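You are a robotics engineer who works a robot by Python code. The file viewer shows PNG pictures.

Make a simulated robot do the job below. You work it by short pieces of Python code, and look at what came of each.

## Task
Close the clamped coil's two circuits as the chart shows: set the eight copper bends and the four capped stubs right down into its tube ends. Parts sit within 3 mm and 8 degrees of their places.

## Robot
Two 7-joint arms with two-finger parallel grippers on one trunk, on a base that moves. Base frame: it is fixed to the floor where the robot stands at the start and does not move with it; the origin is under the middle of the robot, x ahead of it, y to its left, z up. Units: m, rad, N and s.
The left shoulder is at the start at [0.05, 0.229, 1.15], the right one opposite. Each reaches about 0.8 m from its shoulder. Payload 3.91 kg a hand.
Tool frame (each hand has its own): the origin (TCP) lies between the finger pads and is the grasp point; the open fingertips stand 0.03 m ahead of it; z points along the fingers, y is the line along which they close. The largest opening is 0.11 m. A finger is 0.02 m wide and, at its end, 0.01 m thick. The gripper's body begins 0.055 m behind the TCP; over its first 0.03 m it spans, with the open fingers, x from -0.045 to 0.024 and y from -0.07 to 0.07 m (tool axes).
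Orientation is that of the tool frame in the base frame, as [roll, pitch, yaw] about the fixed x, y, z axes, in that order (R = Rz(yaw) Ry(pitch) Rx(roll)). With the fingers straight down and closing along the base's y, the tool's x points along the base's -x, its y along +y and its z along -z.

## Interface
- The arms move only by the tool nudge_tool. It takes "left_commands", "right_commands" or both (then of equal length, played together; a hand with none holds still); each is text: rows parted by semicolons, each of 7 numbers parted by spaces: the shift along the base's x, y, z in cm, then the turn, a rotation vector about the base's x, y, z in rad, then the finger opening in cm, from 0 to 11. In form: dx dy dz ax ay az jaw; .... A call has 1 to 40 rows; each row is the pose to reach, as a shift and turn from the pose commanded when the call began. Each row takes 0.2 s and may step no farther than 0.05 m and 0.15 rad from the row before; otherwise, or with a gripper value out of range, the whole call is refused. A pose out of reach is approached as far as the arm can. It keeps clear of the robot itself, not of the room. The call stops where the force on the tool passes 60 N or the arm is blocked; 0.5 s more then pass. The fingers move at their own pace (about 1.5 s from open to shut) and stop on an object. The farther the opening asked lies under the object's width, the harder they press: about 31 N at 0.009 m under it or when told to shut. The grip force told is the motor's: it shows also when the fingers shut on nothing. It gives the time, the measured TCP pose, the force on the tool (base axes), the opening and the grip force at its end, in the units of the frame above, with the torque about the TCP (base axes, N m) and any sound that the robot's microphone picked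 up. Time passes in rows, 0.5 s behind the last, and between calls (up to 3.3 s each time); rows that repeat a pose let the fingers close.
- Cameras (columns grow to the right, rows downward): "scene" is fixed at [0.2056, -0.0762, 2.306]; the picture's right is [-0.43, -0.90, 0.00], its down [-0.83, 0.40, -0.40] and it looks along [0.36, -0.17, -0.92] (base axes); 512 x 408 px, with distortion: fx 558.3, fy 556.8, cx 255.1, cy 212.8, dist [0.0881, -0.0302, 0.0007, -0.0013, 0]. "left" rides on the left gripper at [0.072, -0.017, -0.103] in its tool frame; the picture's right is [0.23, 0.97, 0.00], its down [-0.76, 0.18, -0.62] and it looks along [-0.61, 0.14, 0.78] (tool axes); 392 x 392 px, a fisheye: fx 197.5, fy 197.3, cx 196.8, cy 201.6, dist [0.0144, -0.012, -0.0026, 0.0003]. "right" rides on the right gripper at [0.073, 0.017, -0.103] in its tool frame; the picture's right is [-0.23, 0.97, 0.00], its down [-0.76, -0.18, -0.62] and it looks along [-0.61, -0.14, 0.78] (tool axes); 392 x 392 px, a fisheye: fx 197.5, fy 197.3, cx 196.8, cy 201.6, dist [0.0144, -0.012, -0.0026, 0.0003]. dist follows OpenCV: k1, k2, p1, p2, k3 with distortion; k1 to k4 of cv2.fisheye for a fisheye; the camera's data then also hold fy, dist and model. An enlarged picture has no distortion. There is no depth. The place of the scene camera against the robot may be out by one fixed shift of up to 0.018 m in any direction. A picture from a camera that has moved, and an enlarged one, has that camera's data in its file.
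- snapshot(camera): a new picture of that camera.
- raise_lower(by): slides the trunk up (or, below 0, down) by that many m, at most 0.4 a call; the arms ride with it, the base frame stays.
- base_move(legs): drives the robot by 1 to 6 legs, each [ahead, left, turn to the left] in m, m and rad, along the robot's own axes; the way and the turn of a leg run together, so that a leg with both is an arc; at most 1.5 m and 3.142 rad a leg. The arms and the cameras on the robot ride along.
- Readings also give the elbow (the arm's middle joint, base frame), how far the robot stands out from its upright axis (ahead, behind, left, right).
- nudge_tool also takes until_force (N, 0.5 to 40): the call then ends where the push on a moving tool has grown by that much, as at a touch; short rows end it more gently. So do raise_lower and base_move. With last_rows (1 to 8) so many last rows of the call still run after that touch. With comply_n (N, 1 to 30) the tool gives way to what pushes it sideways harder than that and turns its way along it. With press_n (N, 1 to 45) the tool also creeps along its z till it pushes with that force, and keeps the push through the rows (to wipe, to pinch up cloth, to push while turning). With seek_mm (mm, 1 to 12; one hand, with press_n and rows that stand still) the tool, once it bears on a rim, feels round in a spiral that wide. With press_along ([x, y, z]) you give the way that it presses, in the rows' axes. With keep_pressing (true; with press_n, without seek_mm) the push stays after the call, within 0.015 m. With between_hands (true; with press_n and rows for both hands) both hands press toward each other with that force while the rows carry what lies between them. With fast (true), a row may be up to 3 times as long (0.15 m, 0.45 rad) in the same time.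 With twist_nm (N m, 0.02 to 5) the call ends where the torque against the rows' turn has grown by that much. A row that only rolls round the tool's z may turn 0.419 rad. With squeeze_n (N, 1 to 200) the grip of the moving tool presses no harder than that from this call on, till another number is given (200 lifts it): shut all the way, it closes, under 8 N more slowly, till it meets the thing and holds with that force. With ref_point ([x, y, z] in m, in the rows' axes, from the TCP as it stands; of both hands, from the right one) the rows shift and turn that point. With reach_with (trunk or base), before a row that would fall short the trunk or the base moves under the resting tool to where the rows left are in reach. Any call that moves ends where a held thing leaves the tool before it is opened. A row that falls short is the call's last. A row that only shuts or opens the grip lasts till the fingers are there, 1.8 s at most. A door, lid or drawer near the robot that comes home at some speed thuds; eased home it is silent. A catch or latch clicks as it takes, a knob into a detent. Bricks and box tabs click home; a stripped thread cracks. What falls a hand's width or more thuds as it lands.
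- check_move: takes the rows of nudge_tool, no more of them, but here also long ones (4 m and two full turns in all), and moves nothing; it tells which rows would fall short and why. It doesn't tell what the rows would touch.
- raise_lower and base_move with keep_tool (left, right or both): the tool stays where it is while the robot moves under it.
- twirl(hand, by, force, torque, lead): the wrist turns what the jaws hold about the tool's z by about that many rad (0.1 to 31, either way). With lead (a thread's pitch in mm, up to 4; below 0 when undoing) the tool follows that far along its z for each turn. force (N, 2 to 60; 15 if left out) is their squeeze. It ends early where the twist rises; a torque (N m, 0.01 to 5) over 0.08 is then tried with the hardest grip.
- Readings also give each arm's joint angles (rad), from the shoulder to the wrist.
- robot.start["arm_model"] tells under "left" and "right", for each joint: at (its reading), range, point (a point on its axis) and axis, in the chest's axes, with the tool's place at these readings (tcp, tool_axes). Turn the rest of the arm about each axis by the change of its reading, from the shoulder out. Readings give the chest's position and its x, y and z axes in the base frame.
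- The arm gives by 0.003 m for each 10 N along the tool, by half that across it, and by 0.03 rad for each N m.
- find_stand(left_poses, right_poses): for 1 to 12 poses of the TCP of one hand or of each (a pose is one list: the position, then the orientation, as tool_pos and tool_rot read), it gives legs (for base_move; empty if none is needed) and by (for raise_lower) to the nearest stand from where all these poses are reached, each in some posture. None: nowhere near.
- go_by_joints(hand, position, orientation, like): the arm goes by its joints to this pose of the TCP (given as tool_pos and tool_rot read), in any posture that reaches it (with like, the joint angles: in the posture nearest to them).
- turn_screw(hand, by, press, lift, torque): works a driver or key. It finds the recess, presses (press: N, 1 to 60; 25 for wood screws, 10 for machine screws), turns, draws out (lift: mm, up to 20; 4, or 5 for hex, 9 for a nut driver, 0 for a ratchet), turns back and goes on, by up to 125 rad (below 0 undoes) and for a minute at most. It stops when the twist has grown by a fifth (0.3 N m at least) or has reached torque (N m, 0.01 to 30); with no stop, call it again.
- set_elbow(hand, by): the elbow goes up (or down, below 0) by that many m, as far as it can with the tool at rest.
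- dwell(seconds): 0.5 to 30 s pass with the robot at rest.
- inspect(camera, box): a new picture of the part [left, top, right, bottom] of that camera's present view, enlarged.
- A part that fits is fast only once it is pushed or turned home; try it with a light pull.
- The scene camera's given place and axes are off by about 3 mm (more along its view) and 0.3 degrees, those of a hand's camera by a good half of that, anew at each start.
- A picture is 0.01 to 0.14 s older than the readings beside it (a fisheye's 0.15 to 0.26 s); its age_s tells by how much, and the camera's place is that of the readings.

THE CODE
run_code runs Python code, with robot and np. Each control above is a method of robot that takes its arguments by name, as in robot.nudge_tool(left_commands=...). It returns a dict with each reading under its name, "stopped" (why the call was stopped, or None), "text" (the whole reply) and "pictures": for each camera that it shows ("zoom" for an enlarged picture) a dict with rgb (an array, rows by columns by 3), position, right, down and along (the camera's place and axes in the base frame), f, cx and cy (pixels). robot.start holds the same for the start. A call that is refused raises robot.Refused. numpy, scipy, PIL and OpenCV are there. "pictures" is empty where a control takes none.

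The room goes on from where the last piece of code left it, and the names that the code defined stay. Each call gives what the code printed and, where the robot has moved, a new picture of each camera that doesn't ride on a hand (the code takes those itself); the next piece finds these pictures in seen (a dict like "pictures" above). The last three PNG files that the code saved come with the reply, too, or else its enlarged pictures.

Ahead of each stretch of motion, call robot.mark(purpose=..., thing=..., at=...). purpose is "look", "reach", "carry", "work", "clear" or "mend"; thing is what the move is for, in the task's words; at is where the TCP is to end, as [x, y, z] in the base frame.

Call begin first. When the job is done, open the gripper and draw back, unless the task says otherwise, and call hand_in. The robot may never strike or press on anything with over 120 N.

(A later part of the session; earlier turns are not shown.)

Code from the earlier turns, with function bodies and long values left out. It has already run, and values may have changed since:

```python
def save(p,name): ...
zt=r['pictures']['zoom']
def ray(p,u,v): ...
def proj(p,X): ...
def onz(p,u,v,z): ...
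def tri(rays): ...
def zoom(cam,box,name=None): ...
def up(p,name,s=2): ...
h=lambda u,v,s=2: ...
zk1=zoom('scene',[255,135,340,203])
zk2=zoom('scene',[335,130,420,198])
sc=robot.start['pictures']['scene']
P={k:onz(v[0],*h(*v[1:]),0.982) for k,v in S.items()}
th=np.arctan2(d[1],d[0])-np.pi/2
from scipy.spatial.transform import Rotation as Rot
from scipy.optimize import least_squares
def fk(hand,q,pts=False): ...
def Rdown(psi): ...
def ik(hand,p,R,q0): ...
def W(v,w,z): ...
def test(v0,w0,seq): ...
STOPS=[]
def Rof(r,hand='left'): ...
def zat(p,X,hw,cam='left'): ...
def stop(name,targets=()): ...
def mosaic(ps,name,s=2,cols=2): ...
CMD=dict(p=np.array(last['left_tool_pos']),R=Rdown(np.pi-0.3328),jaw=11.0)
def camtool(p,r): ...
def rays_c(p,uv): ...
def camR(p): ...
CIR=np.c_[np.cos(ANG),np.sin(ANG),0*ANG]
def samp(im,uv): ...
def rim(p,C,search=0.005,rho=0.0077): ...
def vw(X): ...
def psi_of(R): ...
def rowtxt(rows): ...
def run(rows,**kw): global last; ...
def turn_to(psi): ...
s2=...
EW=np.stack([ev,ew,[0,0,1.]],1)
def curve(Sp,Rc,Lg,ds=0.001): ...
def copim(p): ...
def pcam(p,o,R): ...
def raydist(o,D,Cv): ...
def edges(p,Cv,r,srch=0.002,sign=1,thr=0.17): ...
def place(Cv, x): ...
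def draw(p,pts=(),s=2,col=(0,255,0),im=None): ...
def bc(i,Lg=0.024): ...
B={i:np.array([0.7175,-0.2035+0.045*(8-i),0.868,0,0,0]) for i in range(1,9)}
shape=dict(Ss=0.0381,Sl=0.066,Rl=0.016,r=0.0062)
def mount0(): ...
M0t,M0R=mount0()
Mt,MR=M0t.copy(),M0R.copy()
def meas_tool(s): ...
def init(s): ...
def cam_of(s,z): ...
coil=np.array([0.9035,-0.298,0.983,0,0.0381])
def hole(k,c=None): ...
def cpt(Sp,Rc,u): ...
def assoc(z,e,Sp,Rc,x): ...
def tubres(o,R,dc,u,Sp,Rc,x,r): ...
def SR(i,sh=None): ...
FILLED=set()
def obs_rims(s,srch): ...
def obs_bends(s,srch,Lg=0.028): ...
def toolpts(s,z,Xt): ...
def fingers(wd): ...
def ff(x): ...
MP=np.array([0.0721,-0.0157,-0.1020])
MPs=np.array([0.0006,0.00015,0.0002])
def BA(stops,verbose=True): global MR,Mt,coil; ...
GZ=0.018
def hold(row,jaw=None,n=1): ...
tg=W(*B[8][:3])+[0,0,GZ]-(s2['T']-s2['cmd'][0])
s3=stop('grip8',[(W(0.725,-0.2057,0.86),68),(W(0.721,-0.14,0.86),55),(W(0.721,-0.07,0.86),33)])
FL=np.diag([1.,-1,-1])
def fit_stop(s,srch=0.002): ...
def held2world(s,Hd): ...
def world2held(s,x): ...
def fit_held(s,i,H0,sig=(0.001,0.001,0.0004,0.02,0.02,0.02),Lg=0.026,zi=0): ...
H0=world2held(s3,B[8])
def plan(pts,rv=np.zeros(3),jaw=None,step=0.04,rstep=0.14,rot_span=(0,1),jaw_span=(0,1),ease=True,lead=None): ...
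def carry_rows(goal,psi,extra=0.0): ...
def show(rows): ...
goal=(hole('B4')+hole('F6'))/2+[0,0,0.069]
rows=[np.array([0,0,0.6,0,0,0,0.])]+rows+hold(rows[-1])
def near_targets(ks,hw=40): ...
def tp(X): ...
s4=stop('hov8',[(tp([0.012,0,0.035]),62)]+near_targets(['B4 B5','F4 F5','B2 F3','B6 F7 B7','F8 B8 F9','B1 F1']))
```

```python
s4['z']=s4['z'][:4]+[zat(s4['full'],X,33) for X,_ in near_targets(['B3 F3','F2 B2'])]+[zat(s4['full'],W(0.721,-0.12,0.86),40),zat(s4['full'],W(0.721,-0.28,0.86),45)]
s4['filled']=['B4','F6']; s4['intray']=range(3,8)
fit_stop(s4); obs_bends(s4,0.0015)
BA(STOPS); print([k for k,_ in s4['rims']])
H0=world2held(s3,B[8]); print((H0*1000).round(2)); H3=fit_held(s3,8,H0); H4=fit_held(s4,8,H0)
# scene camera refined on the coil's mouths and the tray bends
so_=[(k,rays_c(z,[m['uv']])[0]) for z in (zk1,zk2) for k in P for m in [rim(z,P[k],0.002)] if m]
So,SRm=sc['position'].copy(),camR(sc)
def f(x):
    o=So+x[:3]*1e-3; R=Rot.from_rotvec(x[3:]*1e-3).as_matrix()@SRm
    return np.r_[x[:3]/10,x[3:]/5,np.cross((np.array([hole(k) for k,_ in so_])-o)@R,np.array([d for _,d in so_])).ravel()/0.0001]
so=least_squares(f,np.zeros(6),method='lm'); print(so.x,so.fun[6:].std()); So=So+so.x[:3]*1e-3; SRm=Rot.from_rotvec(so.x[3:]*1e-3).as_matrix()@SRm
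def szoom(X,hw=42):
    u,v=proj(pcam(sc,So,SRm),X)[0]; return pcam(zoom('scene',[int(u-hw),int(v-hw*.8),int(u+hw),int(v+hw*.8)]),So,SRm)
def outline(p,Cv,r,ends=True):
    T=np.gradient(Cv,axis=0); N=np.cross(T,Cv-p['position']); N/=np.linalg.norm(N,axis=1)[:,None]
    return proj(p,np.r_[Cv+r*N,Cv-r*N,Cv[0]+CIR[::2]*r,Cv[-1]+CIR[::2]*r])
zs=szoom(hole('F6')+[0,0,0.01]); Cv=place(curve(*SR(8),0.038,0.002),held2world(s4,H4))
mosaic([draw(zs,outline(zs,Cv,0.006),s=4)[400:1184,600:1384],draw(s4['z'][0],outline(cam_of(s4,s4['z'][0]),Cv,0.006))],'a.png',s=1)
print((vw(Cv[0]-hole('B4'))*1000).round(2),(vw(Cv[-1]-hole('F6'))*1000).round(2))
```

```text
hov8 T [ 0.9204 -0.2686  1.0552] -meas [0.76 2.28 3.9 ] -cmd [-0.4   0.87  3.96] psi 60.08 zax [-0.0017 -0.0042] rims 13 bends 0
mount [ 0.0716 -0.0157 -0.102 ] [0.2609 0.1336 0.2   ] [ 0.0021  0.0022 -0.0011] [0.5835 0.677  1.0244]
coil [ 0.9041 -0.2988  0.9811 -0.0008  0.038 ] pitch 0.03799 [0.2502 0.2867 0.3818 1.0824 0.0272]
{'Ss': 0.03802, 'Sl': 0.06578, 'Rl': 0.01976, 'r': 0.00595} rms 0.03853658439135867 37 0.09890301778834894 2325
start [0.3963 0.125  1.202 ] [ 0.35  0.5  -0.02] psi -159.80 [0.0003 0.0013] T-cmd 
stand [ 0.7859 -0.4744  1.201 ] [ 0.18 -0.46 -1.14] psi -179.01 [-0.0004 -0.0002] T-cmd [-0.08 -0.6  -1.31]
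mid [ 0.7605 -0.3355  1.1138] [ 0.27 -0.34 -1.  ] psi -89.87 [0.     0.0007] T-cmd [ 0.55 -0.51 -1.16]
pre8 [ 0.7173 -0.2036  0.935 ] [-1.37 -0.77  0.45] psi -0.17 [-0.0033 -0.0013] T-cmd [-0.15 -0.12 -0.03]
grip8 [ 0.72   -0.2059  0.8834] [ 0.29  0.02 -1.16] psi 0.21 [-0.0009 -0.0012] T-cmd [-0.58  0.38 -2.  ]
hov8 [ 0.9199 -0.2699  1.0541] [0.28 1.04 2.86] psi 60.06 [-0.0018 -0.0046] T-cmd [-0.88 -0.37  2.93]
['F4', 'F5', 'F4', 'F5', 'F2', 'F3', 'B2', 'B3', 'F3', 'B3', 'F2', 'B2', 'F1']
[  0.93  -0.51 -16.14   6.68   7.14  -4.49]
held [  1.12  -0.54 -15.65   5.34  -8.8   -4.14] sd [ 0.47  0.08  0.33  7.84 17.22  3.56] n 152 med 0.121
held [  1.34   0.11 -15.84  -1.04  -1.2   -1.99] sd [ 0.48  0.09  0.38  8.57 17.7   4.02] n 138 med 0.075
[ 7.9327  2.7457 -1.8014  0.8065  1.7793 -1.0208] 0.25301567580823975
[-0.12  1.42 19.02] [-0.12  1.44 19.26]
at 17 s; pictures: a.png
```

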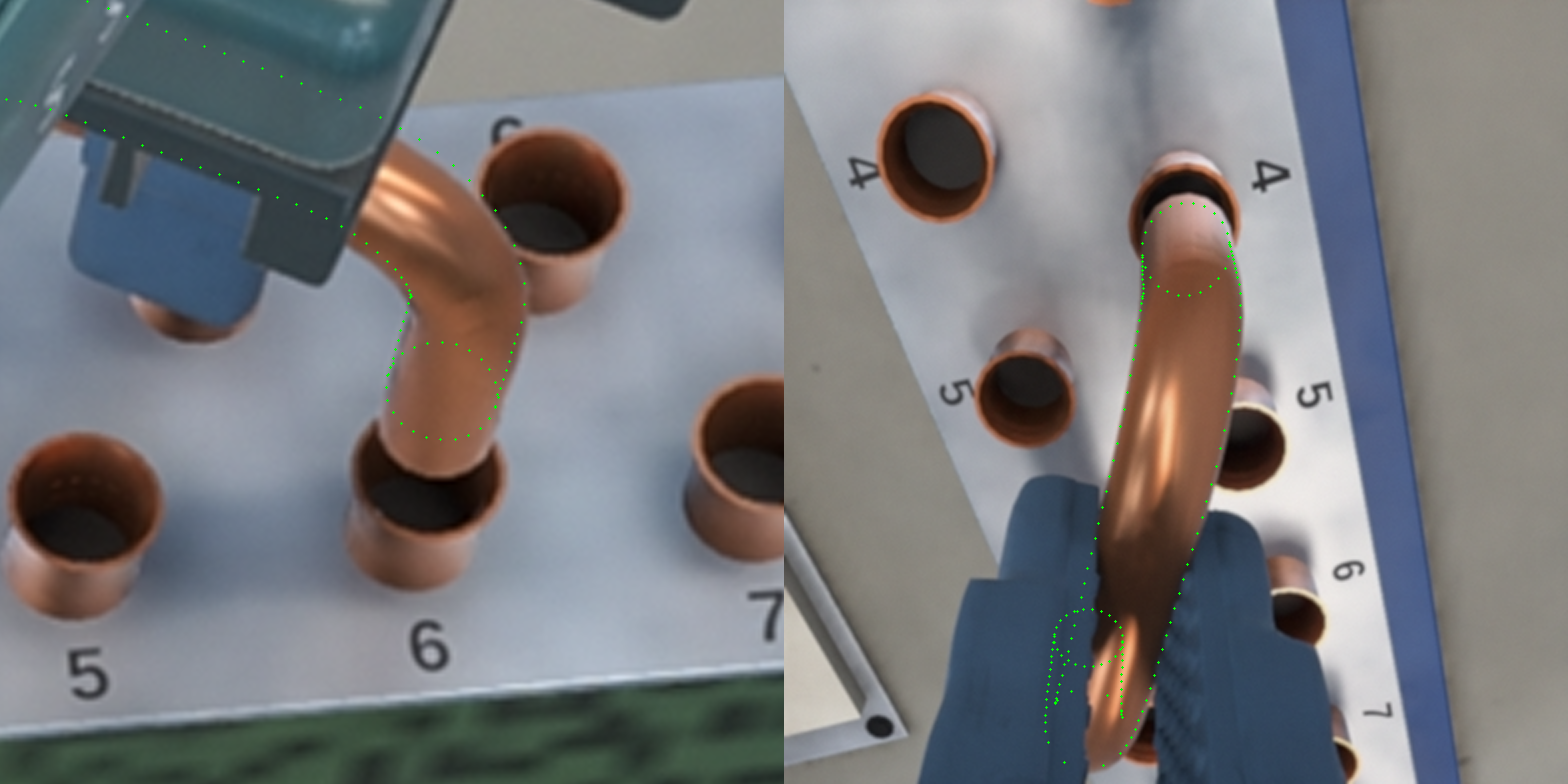

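```python
zt1=szoom(W(0.721,0.045,0.86)); zt2=szoom(W(0.721,-0.07,0.86))
for i in (1,2): B[i]=B[3].copy(); B[i][1]+=0.045*(3-i)
KF=np.zeros(3)  # focal scale, cx, cy error (normalised) of the hand camera
def BA(stops,sp=0.0015,sr=0.0025,sk=1e-5):
    global Mt,MR,coil,So,SRm
    sed=[]
    for z in (zt,zt1,zt2):
        copim(z); zc=pcam(z,So,SRm)
        for i in (range(1,9) if z is zt else range(1,6)):
            e=edges(zc,place(curve(*SR(i),0.026,0.0015),B[i]),shape['r'],0.002)
            if len(e)>15: sed.append((i,)+assoc(zc,e,*SR(i),B[i]))
    ids=list(range(1,9)); n0=24; nb=6*len(ids)
    def unpack(x):
        x=x*1e-3
        mt=Mt+x[:3]; mr=Rot.from_rotvec(x[3:6]).as_matrix()@MR; c=coil+x[6:11]
        sh=dict(Ss=shape['Ss']+x[11],Sl=shape['Sl']+x[12],Rl=shape['Rl']+x[13],r=shape['r']+x[14])
        b={i:B[i]+x[n0+6*k:n0+6*k+6] for k,i in enumerate(ids)}
        T=[(s['T']+x[n0+nb+6*k:n0+nb+6*k+3],Rot.from_rotvec(x[n0+nb+6*k+3:n0+nb+6*k+6]).as_matrix()@s['R']) for k,s in enumerate(stops)]
        return mt,mr,c,sh,b,T,So+x[15:18],Rot.from_rotvec(x[18:21]).as_matrix()@SRm,x[21:24]
    ms=[meas_tool(s) for s in stops]
    def f(x,parts=False):
        mt,mr,c,sh,b,T,so1,sR,kf=unpack(x); pri=[(mt-MP)/MPs,Rot.from_matrix(mr@M0R.T).as_rotvec()/0.004,[(c[4]-0.038)/0.00003,(sh['Ss']-0.038)/0.0001,(sh['Sl']-0.0658)/0.0001,(sh['Rl']-0.019)/0.0003,(sh['r']-0.006)/0.0003],kf/sk,(so1-sc['position'])/0.01,Rot.from_matrix(sR@camR(sc).T).as_rotvec()/0.005]; rr=[np.zeros(0)];re=[np.zeros(0)]
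        K=np.array([[1+kf[0],0,kf[1]],[0,1+kf[0],kf[2]],[0,0,1]])
        for i in ids: pri+=[b[i][3:]/[0.02,0.003,0.01],[(b[i][2]-b[7][2])/0.0002]]
        for s,(t,R),(tm,Rm) in zip(stops,T,ms):
            pri+= [(t-tm)/sp,Rot.from_matrix(R@Rm.T).as_rotvec()/sr]
            o=t+R@mt; Rc=R@mr@K
            if s['rims']: rr.append(np.cross(np.array([hole(k,c) for k,_ in s['rims']])-o,np.array([d for _,d in s['rims']])@Rc.T).ravel()/0.00008)
            for i,dc,u in s['ed']: re.append(tubres(o,Rc,dc,u,*SR(i,sh),b[i],sh['r'])/0.00015)
        rr.append(np.cross((np.array([hole(k,c) for k,_ in so_])-so1)@sR,np.array([d for _,d in so_])).ravel()/0.00008)
        for i,dc,u in sed: re.append(tubres(so1,sR,dc,u,*SR(i,sh),b[i],sh['r'])/0.0003)
        rr=np.concatenate(rr);re=np.concatenate(re)
        if parts: return rr,re
        rob=lambda a:np.sign(a)*np.sqrt(np.log1p(a*a))
        return np.r_[np.concatenate(pri),rob(rr/2)*2,rob(re)*0.4]
    so=least_squares(f,np.zeros(n0+nb+6*len(stops)),method='lm',max_nfev=1500,ftol=1e-4,xtol=1e-4)
    rr,re=f(so.x,True)
    Mt,MR,coil_,sh,b,T,So,SRm,kf=unpack(so.x); coil=coil_; shape.update(sh); B.update(b)
    for s,(t,R) in zip(stops,T): s['T'],s['R']=t,R
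    sd=np.sqrt(np.diag(np.linalg.inv(so.jac.T@so.jac+1e-9*np.eye(len(so.x)))))
    print('cost',so.cost,'kf',kf,sd[21:24],'sed',len(sed)); print('mount',Mt,sd[:3],Rot.from_matrix(MR@M0R.T).as_rotvec(),sd[3:6]); print('coil',coil,'pitch %.5f'%coil[4],sd[6:11]); print({k:round(float(v),5) for k,v in shape.items()},'rms',rr.std()*.08,len(rr)//3,np.median(abs(re))*.15,len(re))
    for s,(tm,Rm) in zip(stops,ms): print(s['name'],vw(s['T']),(vw(s['T']-tm)*1000).round(2),(vw(Rot.from_matrix(s['R']@Rm.T).as_rotvec())*1000).round(1),'psi %.2f'%psi_of(s['R']),vw(s['R'][:,2])[:2],'T-cmd',(vw(s['T']-s['cmd'][0])*1000).round(2) if s['cmd'] else '')
for s in STOPS: s.setdefault('intray',range(3,9)); obs_bends(s,0.001)
BA(STOPS,sk=0.01); BA(STOPS)
for i in B: print(i,B[i])
for s in STOPS:
    T,A=fk('left',s['r']['left_joint angles']); C=np.array(s['r']['chest axes']).T; print(s['name'],(vw(C@T+s['r']['chest position']-s['T'])*1000).round(1),s['r']['chest position'],s['r']['left_joint angles'])
```

```text
cost 167.86096832228952 kf [-0.0003  0.0004 -0.0005] [1.8827 1.1017 1.7263] sed 11
mount [ 0.072  -0.0157 -0.102 ] [0.4816 0.147  0.2   ] [ 0.0033 -0.0001 -0.0013] [1.2735 1.7165 2.0234]
coil [ 0.9041 -0.2983  0.9816 -0.0001  0.038 ] pitch 0.03801 [0.6631 0.708  0.8645 1.966  0.027 ]
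{'Ss': 0.03797, 'Sl': 0.06573, 'Rl': 0.01941, 'r': 0.00594} rms 0.025917740703403736 57 0.09201034162805312 2841
start [0.3967 0.1243 1.2013] [ 0.77 -0.22 -0.72] [ 1.8 -0.2  0.6] psi -159.81 [0.0002 0.0026] T-cmd 
stand [ 0.7859 -0.4742  1.2012] [ 0.21 -0.22 -0.94] [ 2.   0.9 -1.8] psi -178.97 [-0.0006  0.0012] T-cmd [-0.05 -0.36 -1.11]
mid [ 0.7601 -0.3352  1.1139] [-0.22 -0.05 -0.98] [-0.8 -2.8  2.2] psi -89.81 [ 0.0021 -0.0003] T-cmd [ 0.07 -0.22 -1.14]
pre8 [ 0.7173 -0.2039  0.9349] [-1.37 -1.05  0.37] [ 1.5  0.7 -0.4] psi -0.21 [-0.0037 -0.0001] T-cmd [-0.16 -0.4  -0.11]
grip8 [ 0.7197 -0.2059  0.8832] [ 0.04 -0.05 -1.33] [ 0.5  0.3 -1.3] psi 0.15 [-0.0012 -0.0006] T-cmd [-0.83  0.31 -2.17]
hov8 [ 0.9201 -0.2695  1.0549] [0.42 1.46 3.6 ] [0.4 0.  1.2] psi 60.10 [-0.0017 -0.0048] T-cmd [-0.74  0.05  3.66]
cost 166.30092479511734 kf [ 0.  0. -0.] [0.01 0.01 0.01] sed 10
mount [ 0.072  -0.0157 -0.102 ] [0.4638 0.1467 0.2   ] [ 0.0033  0.0002 -0.0014] [1.2171 1.4276 1.9735]
coil [ 0.9041 -0.2983  0.9817  0.      0.038 ] pitch 0.03801 [0.6622 0.7072 0.7411 1.965  0.027 ]
{'Ss': 0.03798, 'Sl': 0.06573, 'Rl': 0.0194, 'r': 0.00594} rms 0.026176903642855444 57 0.0911484022592629 2826
start [0.3967 0.1244 1.2013] [ 0.73 -0.16 -0.7 ] [ 1.8 -0.2  0.5] psi -159.81 [0.0002 0.0026] T-cmd 
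stand [ 0.7859 -0.4741  1.201 ] [ 0.17 -0.13 -1.1 ] [ 2.1  0.6 -1.9] psi -178.98 [-0.0003  0.0013] T-cmd [-0.09 -0.27 -1.28]
mid [ 0.7601 -0.3352  1.1138] [-0.22 -0.03 -1.  ] [-1.  -2.7  2.3] psi -89.81 [ 0.002  -0.0005] T-cmd [ 0.06 -0.2  -1.16]
pre8 [ 0.7174 -0.204   0.935 ] [-1.34 -1.12  0.46] [ 1.6  0.7 -0.4] psi -0.21 [-0.0037  0.    ] T-cmd [-0.12 -0.48 -0.02]
grip8 [ 0.7198 -0.206   0.8833] [ 0.07 -0.1  -1.24] [ 0.6  0.3 -1.3] psi 0.15 [-0.0012 -0.0004] T-cmd [-0.8   0.26 -2.08]
hov8 [ 0.9201 -0.2695  1.0549] [0.45 1.43 3.59] [0.6 0.1 1.3] psi 60.11 [-0.0018 -0.0046] T-cmd [-0.71  0.01  3.65]
1 [0.7201 0.1076 0.8676 0.004  0.     0.0036]
2 [0.7196 0.0627 0.8676 0.0034 0.     0.0054]
3 [ 0.7212  0.0179  0.8676 -0.0003 -0.      0.0009]
4 [ 0.7212 -0.0271  0.8677 -0.0098 -0.0003 -0.0068]
5 [ 0.7213 -0.072   0.8678 -0.012  -0.0002 -0.006 ]
6 [ 0.7212 -0.1166  0.8676 -0.0088 -0.0003 -0.0024]
7 [ 0.7212 -0.1615  0.8676 -0.0048  0.0001 -0.0037]
8 [ 0.721  -0.2064  0.8677  0.0047  0.0006 -0.0002]
start [0.  1.3 0.2] [-0.0002, 0.0002, 1.1501] [2.002, 0.124, -1.353, 1.335, -1.194, 1.915, -1.817]
stand [ 0.3  1.3 -0.2] [0.1882, -0.5608, 1.1494] [2.002, 0.124, -1.353, 1.335, -1.194, 1.915, -1.817]
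mid [ 0.9  0.6 -0.3] [0.1883, -0.5613, 1.1495] [2.189, 0.62, -1.808, 1.883, -1.058, 1.555, -0.391]
pre8 [ 1.2  0.7 -2.4] [0.188, -0.5622, 1.1504] [1.995, 1.093, -2.161, 2.224, -1.539, 1.292, 1.047]
grip8 [0.1 0.4 1.8] [0.1874, -0.5616, 1.15] [1.833, 1.065, -2.152, 2.189, -1.67, 1.213, 1.091]
hov8 [ 1.4 -1.1 -4.5] [0.1881, -0.5624, 1.1498] [1.974, 0.494, -1.963, 1.269, -1.173, 1.501, 1.719]
at 17 s; pictures: 084_zoom.png, 085_zoom.png
```

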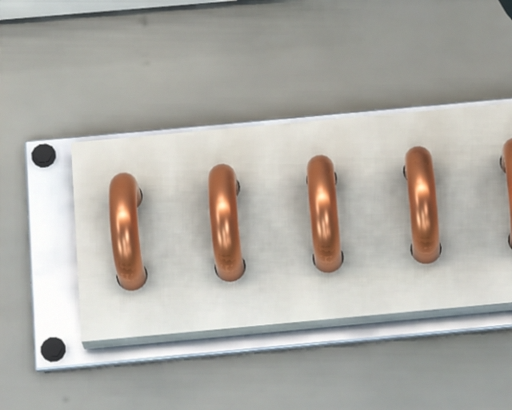

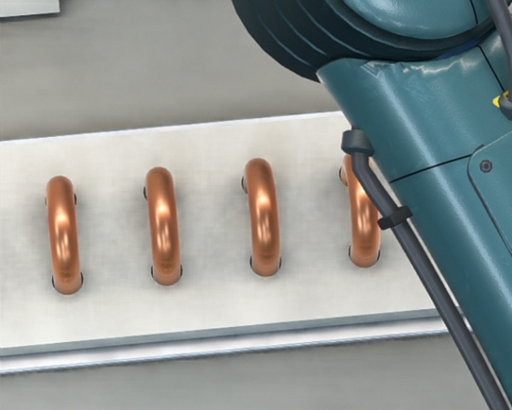

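```python
print([z['age_s'] for z in s4['z']])
last=robot.dwell(seconds=0.5); print(last['clock'],vw(last['left_tool_pos']),vw(Rof(last)[:,2]),last['left_ft_force'],last['left_joint angles'])
s5=stop('hov8b',[(tp([0.012,0,0.035]),62)]+near_targets(['F4 F5','B3 F3','F2 B2'],33)+[(W(0.721,-0.12,0.86),40)]); s5['filled']=['B4','F6']; s5['intray']=range(3,8)
fit_stop(s5,0.003); H5=fit_held(s5,8,H0)
zs2=szoom(hole('F6')+[0,0,0.01]); Cv=place(curve(*SR(8),0.043,0.002),held2world(s5,H5))
mosaic([draw(zs2,outline(zs2,Cv,0.006),s=4)[400:1184,600:1384],draw(s5['z'][0],outline(cam_of(s5,s5['z'][0]),Cv,0.006))],'a.png',s=1)
print((vw(Cv[0]-hole('B4'))*1000).round(2),(vw(Cv[-1]-hole('F6'))*1000).round(2))
```

```text
[0.253, 0.253, 0.253, 0.253, 0.253, 0.253, 0.253, 0.253]
17.4 [ 0.9213 -0.2708  1.0507] [-0.0003 -0.0056 -1.    ] [-0.6, 0.1, 0.0] [1.976, 0.494, -1.962, 1.271, -1.173, 1.501, 1.719]
hov8b T [ 0.9201 -0.2697  1.0506] -meas [ 0.62  1.04 -1.07] -cmd [-0.66 -0.24 -0.61] psi 59.99 zax [-0.0006 -0.0058] rims 8 bends 0
held [  1.4    0.2  -15.84  -3.52  -1.34   0.43] sd [ 0.47  0.09  0.38  8.53 17.81  4.44] n 129 med 0.078
[0.19 0.98 9.9 ] [ 0.26  1.06 10.16]
at 17 s; pictures: scene, a.png
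```

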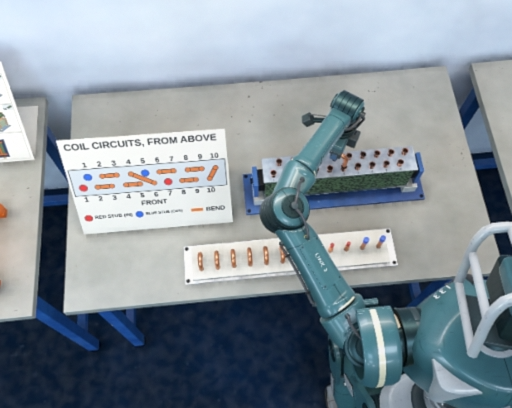

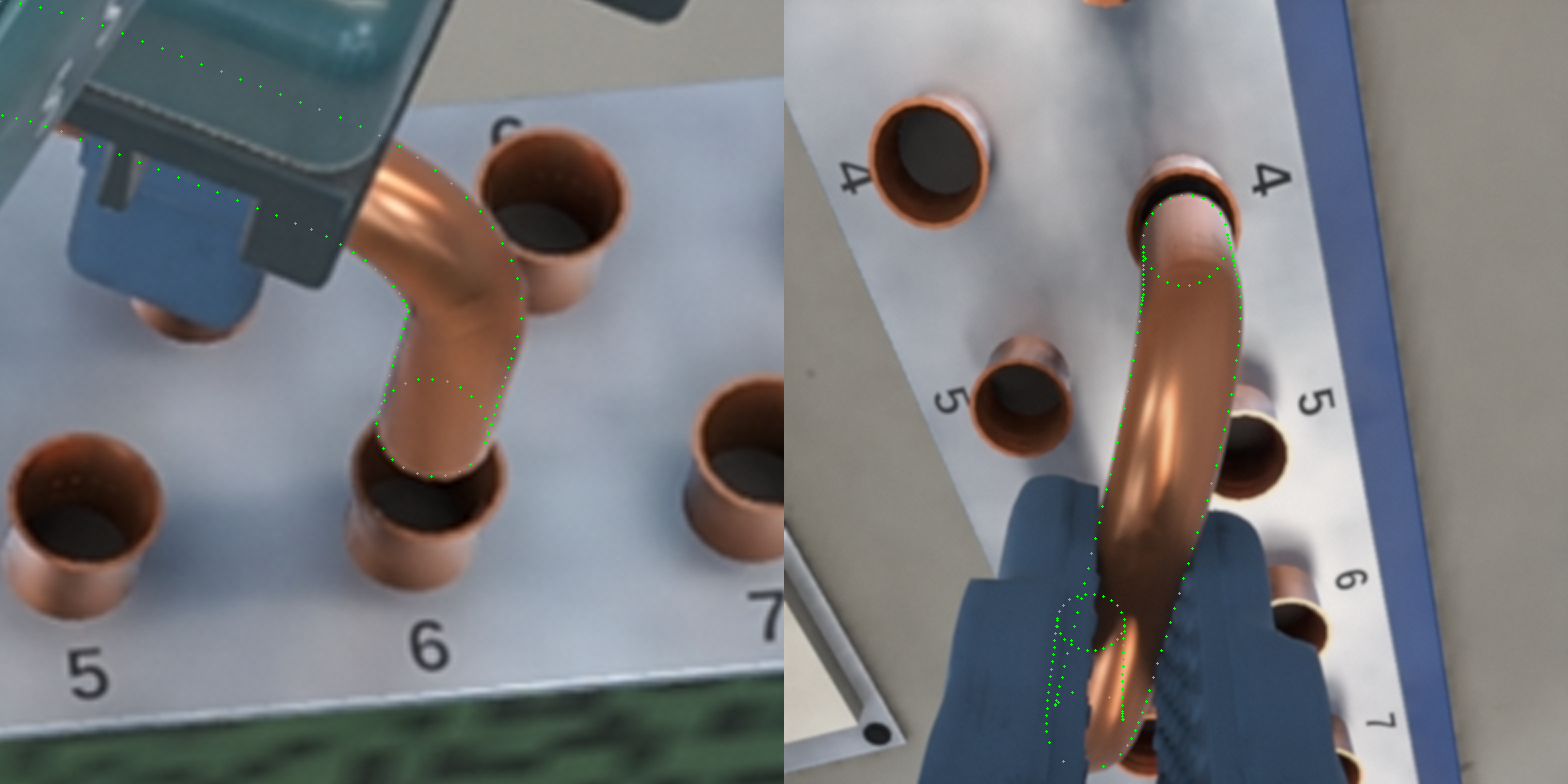

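```python
LEG=0.043
def down_rows(dxy,zs,rv=np.zeros(3)):
    d=W(dxy[0],dxy[1],0)*100
    return [np.r_[d[0],d[1],-z/10,rv,CMD['jaw']] for z in zs]
r=run(down_rows((-0.0002,-0.0009),[3,6,9,12,15,18,21,23.5,25.5,27,28]),until_force=12); print(r['text'])
```

```text
t 19.7 stop: None | tcp [ 0.9194 -0.2716  1.0265] cmd [ 0.9206 -0.2704  1.0232] psi 59.98/60.08 zax [ 0.0021 -0.0035] F [ 1.2 -1.3  7.4] T [-0.11  0.06  0.  ] jaw 0.011 31.0
clock: 19.7
left_tool_pos: [0.7694, -0.5719, 1.0265]
left_tool_rot: [3.138, 0.002, 0.695]
left_ft_force: [0.7, -1.6, 7.4]
left_torque: [-0.08, 0.09, 0.0]
left_gripper_width: 0.011
left_gripper_force: 31.0
left_joint angles: [1.939, 0.503, -1.974, 1.295, -1.199, 1.454, 1.733]
left_elbow: [0.603, -0.3227, 1.243]
right_tool_pos: [0.3031, -1.0288, 1.2227]
right_tool_rot: [3.14, 0.0, 2.809]
right_ft_force: [-0.3, -0.4, -0.7]
right_torque: [0.0, 0.0, 0.0]
right_gripper_width: 0.11
right_gripper_force: 0.0
right_joint angles: [0.459, 2.173, 0.059, 1.932, 2.309, -1.85, 0.342]
right_elbow: [0.0215, -1.0152, 1.318]
left joints allow a turn about the tool's z of: [4.712, -1.396]
trunk travel left (down, up): [-0.37, 0.133]
robot x, y, heading: [0.1856, -0.5603, -0.332]
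stands out: [0.614, 0.295, 0.435, 0.555]
chest position: [0.1875, -0.5618, 1.1507]
chest axes: [[0.9449, -0.3272, 0.0006], [0.3272, 0.9449, 0.0004], [-0.0007, -0.0001, 1.0]]
at 20 s; pictures: scene
```

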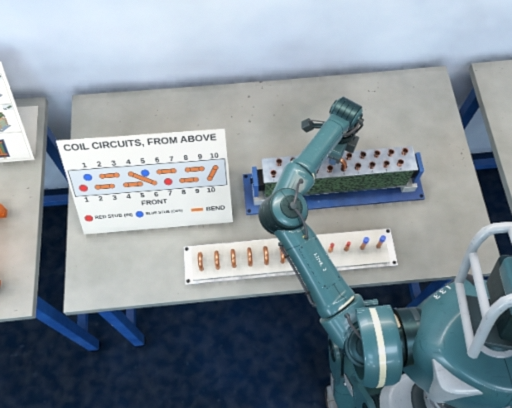

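```python
def seat_check(name,i,ks,free,Hp):
    s=stop(name,[(tp([0.012,0,0.035]),62)]+near_targets(free,36)); s['filled']=list(FILLED)+list(ks)
    fit_stop(s,0.003); Hh=fit_held(s,i,Hp,sig=(0.001,0.001,0.001,0.02,0.02,0.02))
    Cv=place(curve(*SR(i),LEG,0.002),held2world(s,Hh)); e=np.array([vw(Cv[0]-hole(ks[0])),vw(Cv[-1]-hole(ks[1]))])
    print('leg ends vs mouths (mm)',(e*1000).round(2).tolist())
    return s,Cv,e
s6,Cv,e=seat_check('in8',8,('B4','F6'),['F4','F5','B3','F3'],H5)
robot.mark(purpose='work',thing='press the long bend home',at=[float(x) for x in last['left_tool_pos']])
r=run(down_rows((0,0),[2,4]),until_force=20)
s7,Cv,e=seat_check('in8b',8,('B4','F6'),['F4','F5','B3','F3'],H5)
zs2=szoom(hole('F6')+[0,0,0.01])
mosaic([draw(zs2,outline(zs2,Cv,0.006),s=4)[400:1184,600:1384],draw(s7['z'][0],outline(cam_of(s7,s7['z'][0]),Cv,0.006))],'a.png',s=1)
ims=[]
for z,k in ((s5['z'][1],'F5'),(s5['z'][2],'F3')):
    zc=cam_of(s5,z); im=draw(z,proj(zc,hole(k)+CIR*0.0063-[0,0,0.014])); im=np.clip(im.astype(float)*1.8,0,255).astype(np.uint8); ims.append(im)
mosaic(ims,'b.png',s=1)
```

```text
in8 T [ 0.9197 -0.2702  1.0266] -meas [ 0.5   1.22 -0.45] -cmd [-0.86  0.22  3.44] psi 59.97 zax [ 0.0022 -0.0035] rims 4 bends 0
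held [  1.04   0.32 -14.48 -11.53   0.86  -1.49] sd [ 0.59  0.13  0.7  10.16 17.89  4.14] n 126 med 0.076
leg ends vs mouths (mm) [[-0.03, 0.14, -12.64], [-0.09, 0.3, -12.46]]
t 20.3 stop: None | tcp [ 0.9194 -0.2717  1.0263] cmd [ 0.9206 -0.2704  1.0192] psi 60.04/60.08 zax [ 0.0048 -0.0028] F [-0.1  0.2 13.9] T [-0.07  0.07 -0.03] jaw 0.011 30.8
in8b T [ 0.9196 -0.2702  1.0265] -meas [ 0.37  1.05 -0.45] -cmd [-0.98  0.19  7.31] psi 60.00 zax [ 0.0051 -0.0024] rims 4 bends 0
held [  0.9    0.31 -14.26  -7.79  -1.29  -1.74] sd [ 0.56  0.13  0.71 10.63 17.8   3.91] n 121 med 0.084
leg ends vs mouths (mm) [[-0.15, 0.21, -12.4], [-0.19, 0.36, -12.52]]
at 20 s; pictures: scene, a.png, b.png
```

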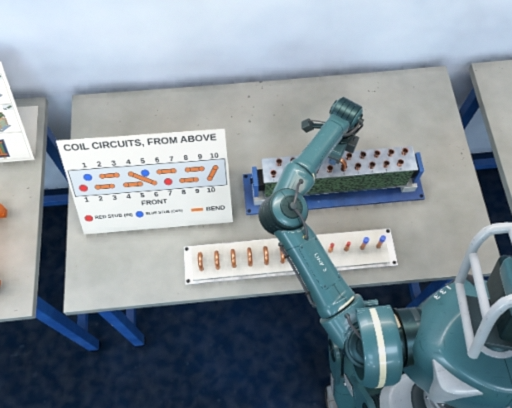

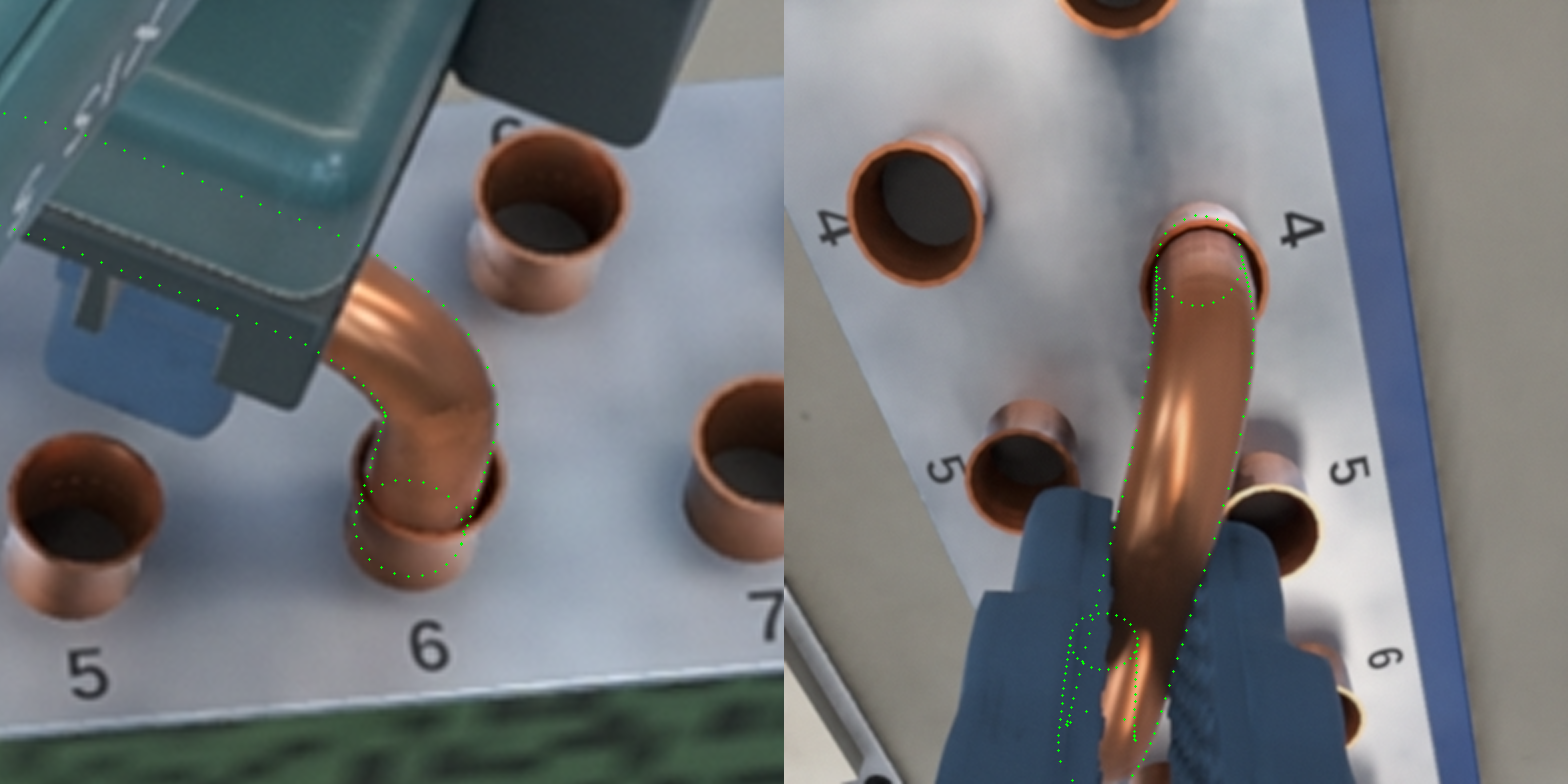

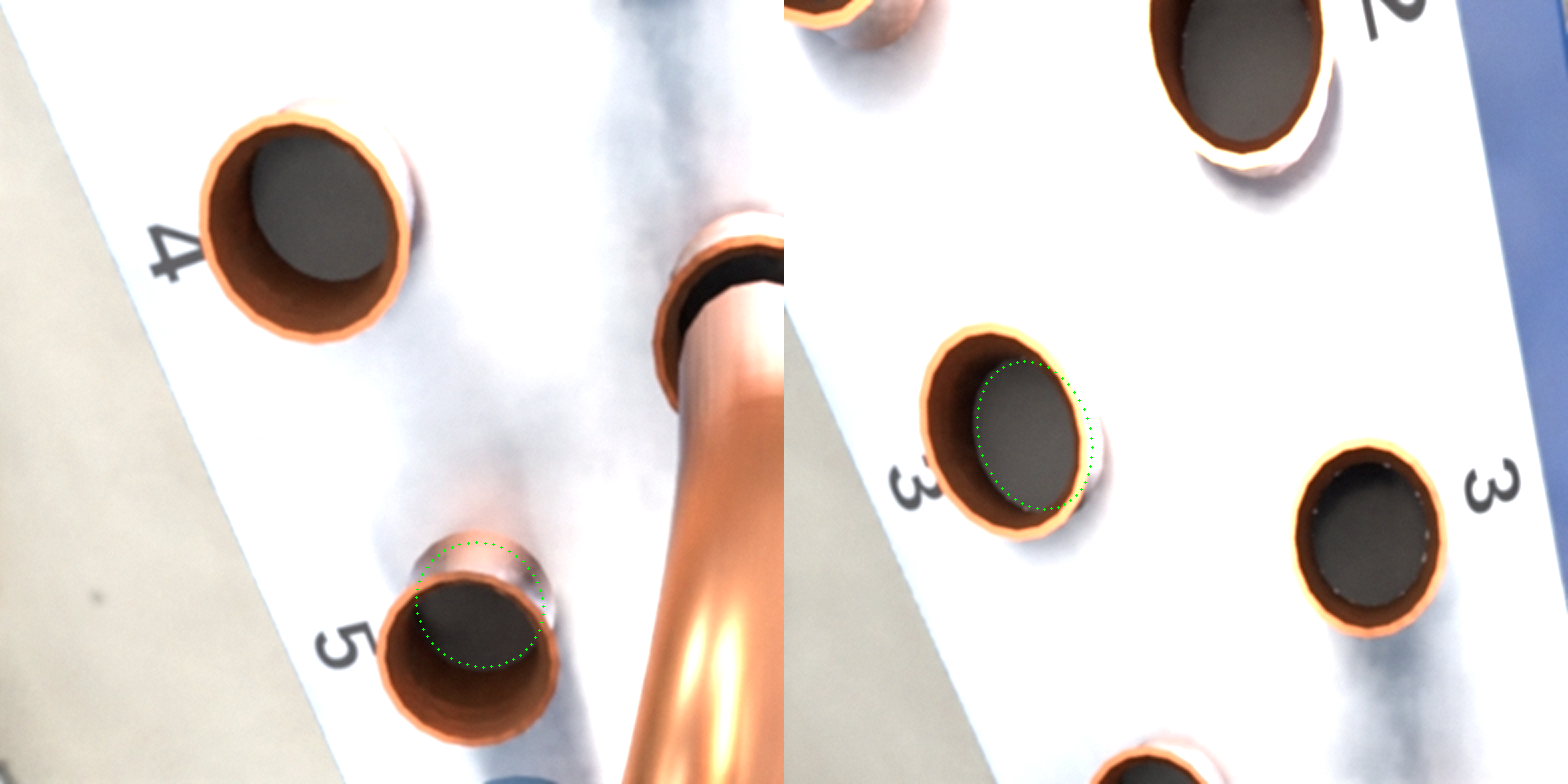

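```python
for uv in [(158,328),(183,328),(190,275),(243,266),(401,376),(371,362),(113,495)]:
    d=MR@rays_c(s3['z'][0],[h(*uv,1.4)])[0]; print(uv,((Mt+d*(0.0097-Mt[0])/d[0])*1000).round(1))
from scipy.special import comb
def path_rows(ctrl,psi,jaw=None,lead=0.03,tail=0.0,rot_span=(0.2,0.88),jaw_span=(0.25,0.6),step=0.04,rstep=0.14,start=None,jaw0=None):
    p0=CMD['p'] if start is None else start; jaw0=CMD['jaw'] if jaw0 is None else jaw0; jaw=jaw0 if jaw is None else jaw
    rv=turn_to(psi); C=np.array([p0+[0,0,lead]]+list(ctrl[:-1])+[ctrl[-1]+[0,0,tail]]); n=len(C)-1; t=np.linspace(0,1,801)
    X=sum(comb(n,i)*(t**i*(1-t)**(n-i))[:,None]*C[i] for i in range(n+1))
    X=np.r_[np.linspace(p0,C[0],50)[:-1],X,np.linspace(C[-1],ctrl[-1],50)[1:]]
    sl=np.r_[0,np.cumsum(np.linalg.norm(np.diff(X,axis=0),axis=1))]; fr=sl/sl[-1]
    a=np.clip((fr-rot_span[0])/(rot_span[1]-rot_span[0]),0,1); j=np.clip((fr-jaw_span[0])/(jaw_span[1]-jaw_span[0]),0,1)
    cost=np.r_[0,np.cumsum(np.maximum(np.diff(sl)/step,np.diff(a)*np.linalg.norm(rv)/rstep)+1e-9)]
    e0,e1=[0.2,0.5,0.8],[0.8,0.5,0.25,0.08]
    wgt=np.r_[e0,np.ones(max(0,int(np.ceil(cost[-1]-sum(e0)-sum(e1))))),e1]; c=np.cumsum(wgt)/wgt.sum()*cost[-1]
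    return [np.r_[[(np.interp(ci,cost,X[:,k])-CMD['p'][k])*100 for k in range(3)],np.interp(ci,cost,a)*rv,jaw0+(jaw-jaw0)*np.interp(ci,cost,j)] for ci in c]
def release_reach_rows(goal,psi=0.0,open_to=1.8,jaw=2.6,top=1.12):
    dz=max(0,last['left_tool_pos'][2]-CMD['p'][2]-0.001); st=CMD['p']+[0,0,dz]; a=vw(st); g=vw(goal)
    rows=[np.array([0,0,dz*100,0,0,0,CMD['jaw']]),np.array([0,0,dz*100,0,0,0,open_to])]
    return rows+path_rows([W(a[0],a[1],top),W(g[0]+0.02,g[1]+0.25*(a[1]-g[1]),top-0.02),W(g[0],g[1],top-0.07),goal],psi,jaw=jaw,lead=0.022,tail=0.03,start=st,jaw0=open_to,rot_span=(0.1,0.8))
def carry_rows(goal,psi,extra=0.0):
    a=vw(CMD['p']); g=vw(goal)
    return path_rows([W(a[0],a[1],g[2]+0.02+extra),W(a[0]+0.02,a[1]+0.3*(g[1]-a[1]),g[2]+0.06+extra),W(g[0],g[1],g[2]+0.085+extra),goal],psi,lead=0.03,tail=0.025,rot_span=(0.15,0.88))
for i in (1,2): B[i]=B[3].copy(); B[i][1]+=0.04495*(3-i)
FILLED|={'B4','F6'}; PLACED={8:('B4','F6')}
OFFP=np.array([-0.0005,0,0])   # tool minus command near the tray (table frame)
def pick_goal(i,dx=0.0,gz=GZ): return EW@(np.array([B[i][0]+dx,B[i][1],0.8676+gz])-OFFP)
g=pick_goal(7); rows=release_reach_rows(g); show(rows); print(robot.check_move(left_commands=rowtxt(rows))['text'])
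```

```text
(158, 328) [  9.7 -21.3  -1.4]
(183, 328) [  9.7 -17.3   0.1]
(190, 275) [  9.7 -18.   19.6]
(243, 266) [ 9.7 -8.  28.4]
(401, 376) [ 9.7 21.6 -1.2]
(371, 362) [ 9.7 16.3  1.4]
(113, 495) [  9.7 -21.4 -41.2]
[ 0.9206 -0.2704  1.0253] 60 0.0
[ 0.9206 -0.2704  1.0253] 60 1.8
[ 0.9206 -0.2704  1.0329] 60 1.8
[ 0.9203 -0.2703  1.0519] 60 1.8
[ 0.9055 -0.2634  1.076 ] 57 1.8
[ 0.8745 -0.2485  1.0884] 49 1.8
[ 0.8415 -0.2321  1.0901] 42 1.95
[ 0.8092 -0.2154  1.0843] 34 2.15
[ 0.779  -0.1989  1.0712] 26 2.35
[ 0.7533 -0.1839  1.0496] 19 2.56
[ 0.7354 -0.1723  1.0198] 11 2.6
[ 0.7259 -0.1654  0.9849] 3 2.6
[ 0.7223 -0.1622  0.9477] 0 2.6
[ 0.7217 -0.1615  0.9172] 0 2.6
[ 0.7217 -0.1615  0.8982] 0 2.6
[ 0.7217 -0.1615  0.8886] 0 2.6
[ 0.7217 -0.1615  0.8856] 0 2.6
every row is in reach
at 20 s; pictures: scene
```

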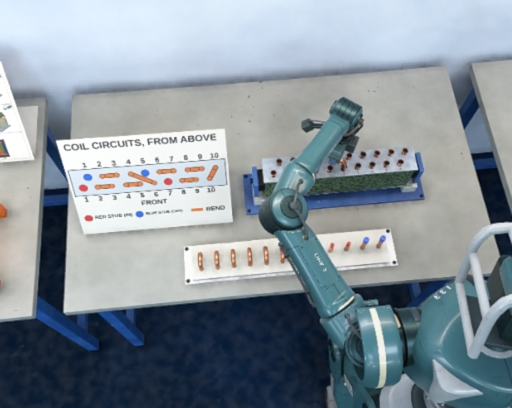

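```python
fl=lambda X:[round(float(x),4) for x in X]
def release(thing,open_to=1.8):
    dz=max(0,last['left_tool_pos'][2]-CMD['p'][2]-0.001)
    robot.mark(purpose='clear',thing=thing,at=fl(CMD['p']+[0,0,dz]))
    return run([np.array([0,0,dz*100,0,0,0,CMD['jaw']]),np.array([0,0,dz*100,0,0,0,open_to])])
def reach_rows(goal,psi=0.0,jaw=2.6,top=1.12,lead=0.025):
    a=vw(CMD['p']); g=vw(goal)
    return path_rows([W(a[0],a[1],top),W(g[0]+0.02,g[1]+0.25*(a[1]-g[1]),top-0.02),W(g[0],g[1],top-0.07),goal],psi,jaw=jaw,lead=lead,tail=0.03,rot_span=(0.1,0.8))
def ok(rows):
    t=robot.check_move(left_commands=rowtxt(rows))['text']; assert t.startswith('every row'),t
INTRAY=set(range(1,8))
def pick(i,thing,dx=0.0,gz=GZ):
    g=pick_goal(i,dx,gz); rows=reach_rows(g); ok(rows)
    robot.mark(purpose='reach',thing=thing,at=fl(g)); r=run(rows); assert not r['stopped'] and np.linalg.norm(r['left_ft_force'])<4
    r=run([np.zeros(7)]); INTRAY.discard(i)
    s=stop('grip%d'%i,[(tp([0.008,0,0.03]),55),(W(0.721,B[i][1]+0.05,0.86),45),(W(0.721,B[i][1]+0.115,0.86),40)]); s['intray']=sorted(INTRAY|{i})
    return s
release('the long copper bend')
sg=pick(7,'a short copper bend')
fit_stop(sg); H0=world2held(sg,B[7]); print((H0*1000).round(2))
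mosaic(sg['z'],'a.png',s=1.4,cols=3)
```

```text
t 21.1 stop: None | tcp [ 0.9194 -0.2699  1.0254] cmd [ 0.9206 -0.2704  1.0253] psi 59.93/60.08 zax [-0.0045  0.0014] F [-0.3 -0.5 -0.2] T [ 0.01 -0.01  0.  ] jaw 0.0177 0.0
t 24.5 stop: None | tcp [ 0.7219 -0.1607  0.8854] cmd [ 0.7217 -0.1615  0.8856] psi -0.18/-0.00 zax [-0.001  -0.0016] F [-0.4 -0.6  0.4] T [0.01 0.01 0.03] jaw 0.0267 0.0
t 25.3 stop: None | tcp [ 0.7224 -0.1608  0.8853] cmd [ 0.7217 -0.1615  0.8856] psi -0.18/-0.00 zax [-0.001  -0.0016] F [ 0.4 -0.1 -0.5] T [0.02 0.03 0.01] jaw 0.0115 31.1
grip7 T [ 0.7214 -0.1613  0.8851] -meas [ 0.2  -0.56 -0.53] -cmd [-0.26  0.15 -0.46] psi -0.13 zax [-0.0011 -0.0032] rims 0 bends 7
[ -0.22  -0.1  -17.52  -1.61  -0.92  -1.5 ]
at 25 s; pictures: scene, a.png
```

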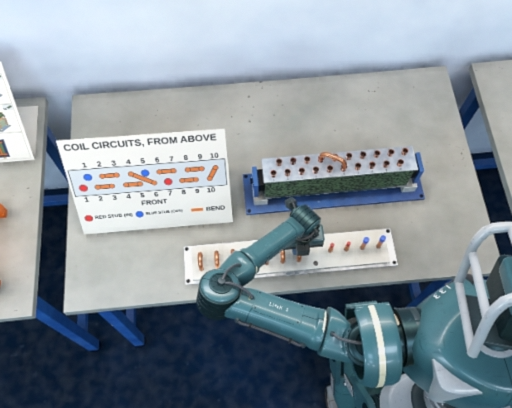

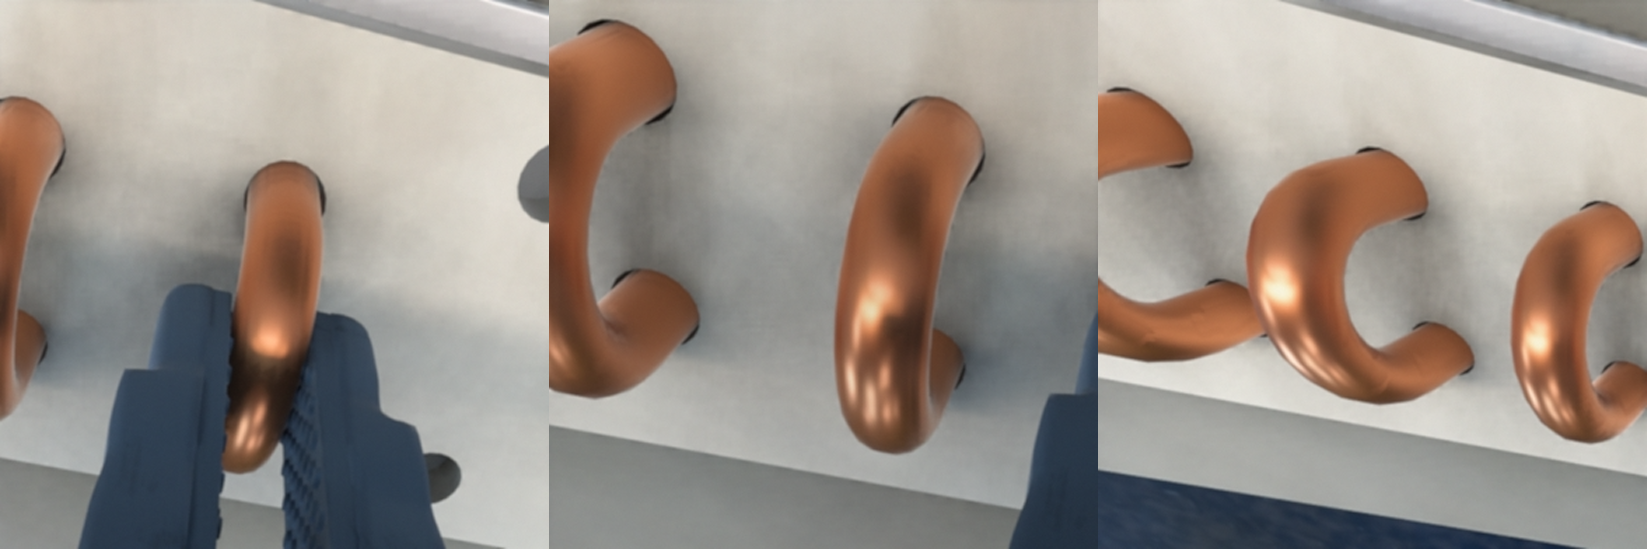

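```python
OFFC=np.array([-0.0005,-0.0001,-0.0005])
def hover_goal(ks,psi,H0,gap=0.008):
    R=Rdown(th+np.radians(psi)); c=np.mean([hole(k) for k in ks],0)
    return c+[0,0,LEG+gap]-R@FL@np.array([H0[0],0.0002,H0[2]])-EW@OFFC
def free_near(n=5,excl=()):
    o=CMD['p']+CMD['R']@Mt; Rc=CMD['R']@MR; out=[]
    for k in P:
        if k in FILLED or k in excl: continue
        c=Rc.T@(hole(k)-o); ang=np.degrees(np.arccos(c[2]/np.linalg.norm(c))); t=CMD['R'].T@(hole(k)-CMD['p'])
        if ang<52 and (t[0]>0.005 or abs(t[1])>0.045) and t[0]>-0.09: out.append((np.linalg.norm(c)+ang*0.001,k))
    return [k for _,k in sorted(out)[:n]]
def look_part(name,i,ks,Hp,sz=0.0004):
    s=stop(name,[(tp([0.008,0,0.035]),52)]+near_targets(free_near(excl=ks),33)); s['filled']=list(FILLED)+list(ks)
    fit_stop(s,0.003); Hh=fit_held(s,i,Hp,sig=(0.0007,0.001,sz,0.01,0.02,0.01))
    Cv=place(curve(*SR(i),LEG,0.002),held2world(s,Hh)); e=np.array([vw(Cv[0]-hole(ks[0])),vw(Cv[-1]-hole(ks[1]))])
    print(sorted({k for k,_ in s['rims']}),'leg ends vs mouths (mm)',(e*1000).round(2).tolist())
    zs=szoom((hole(ks[0])+hole(ks[1]))/2+[0,0,0.02])
    s['ims']=[draw(zs,outline(zs,Cv,0.006),s=4)[428:1212,632:1416],draw(s['z'][0],outline(cam_of(s,s['z'][0]),Cv,0.006))]; s['e']=e
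    return s
def carry(i,ks,psi,H0,thing):
    g=hover_goal(ks,psi,H0); rows=carry_rows(g,psi); ok(rows)
    robot.mark(purpose='carry',thing=thing,at=fl(g-[0,0,0.0215])); r=run(rows); assert not r['stopped']
    return look_part('hov%d'%i,i,ks,H0)
ks=('B10','F10'); sh_=carry(7,ks,-30,H0,'a short copper bend, to front 10 and back 10'); mosaic(sh_['ims'],'a.png',s=1)
```

```text
t 29.2 stop: None | tcp [ 0.9236 -0.4592  1.0492] cmd [ 0.9212 -0.4601  1.0507] psi -30.09/-30.00 zax [ 0.0006 -0.001 ] F [ 0.1  0.5 -0.9] T [-0.01  0.02 -0.02] jaw 0.0115 31.0
hov7 T [ 0.921  -0.4592  1.052 ] -meas [-1.13 -0.35  1.89] -cmd [-0.12  0.9   1.31] psi -30.09 zax [-0.0002 -0.0001] rims 15 bends 0
held [ -0.21  -0.05 -17.28   6.12  -1.97   5.62] sd [ 0.46  0.12  0.37  7.64 17.73  7.2 ] n 83 med 0.129
['B5', 'B6', 'B7', 'B8', 'B9', 'F7', 'F8', 'F9'] leg ends vs mouths (mm) [[0.48, 1.04, 10.09], [0.43, 0.89, 10.01]]
at 29 s; pictures: scene, a.png
```

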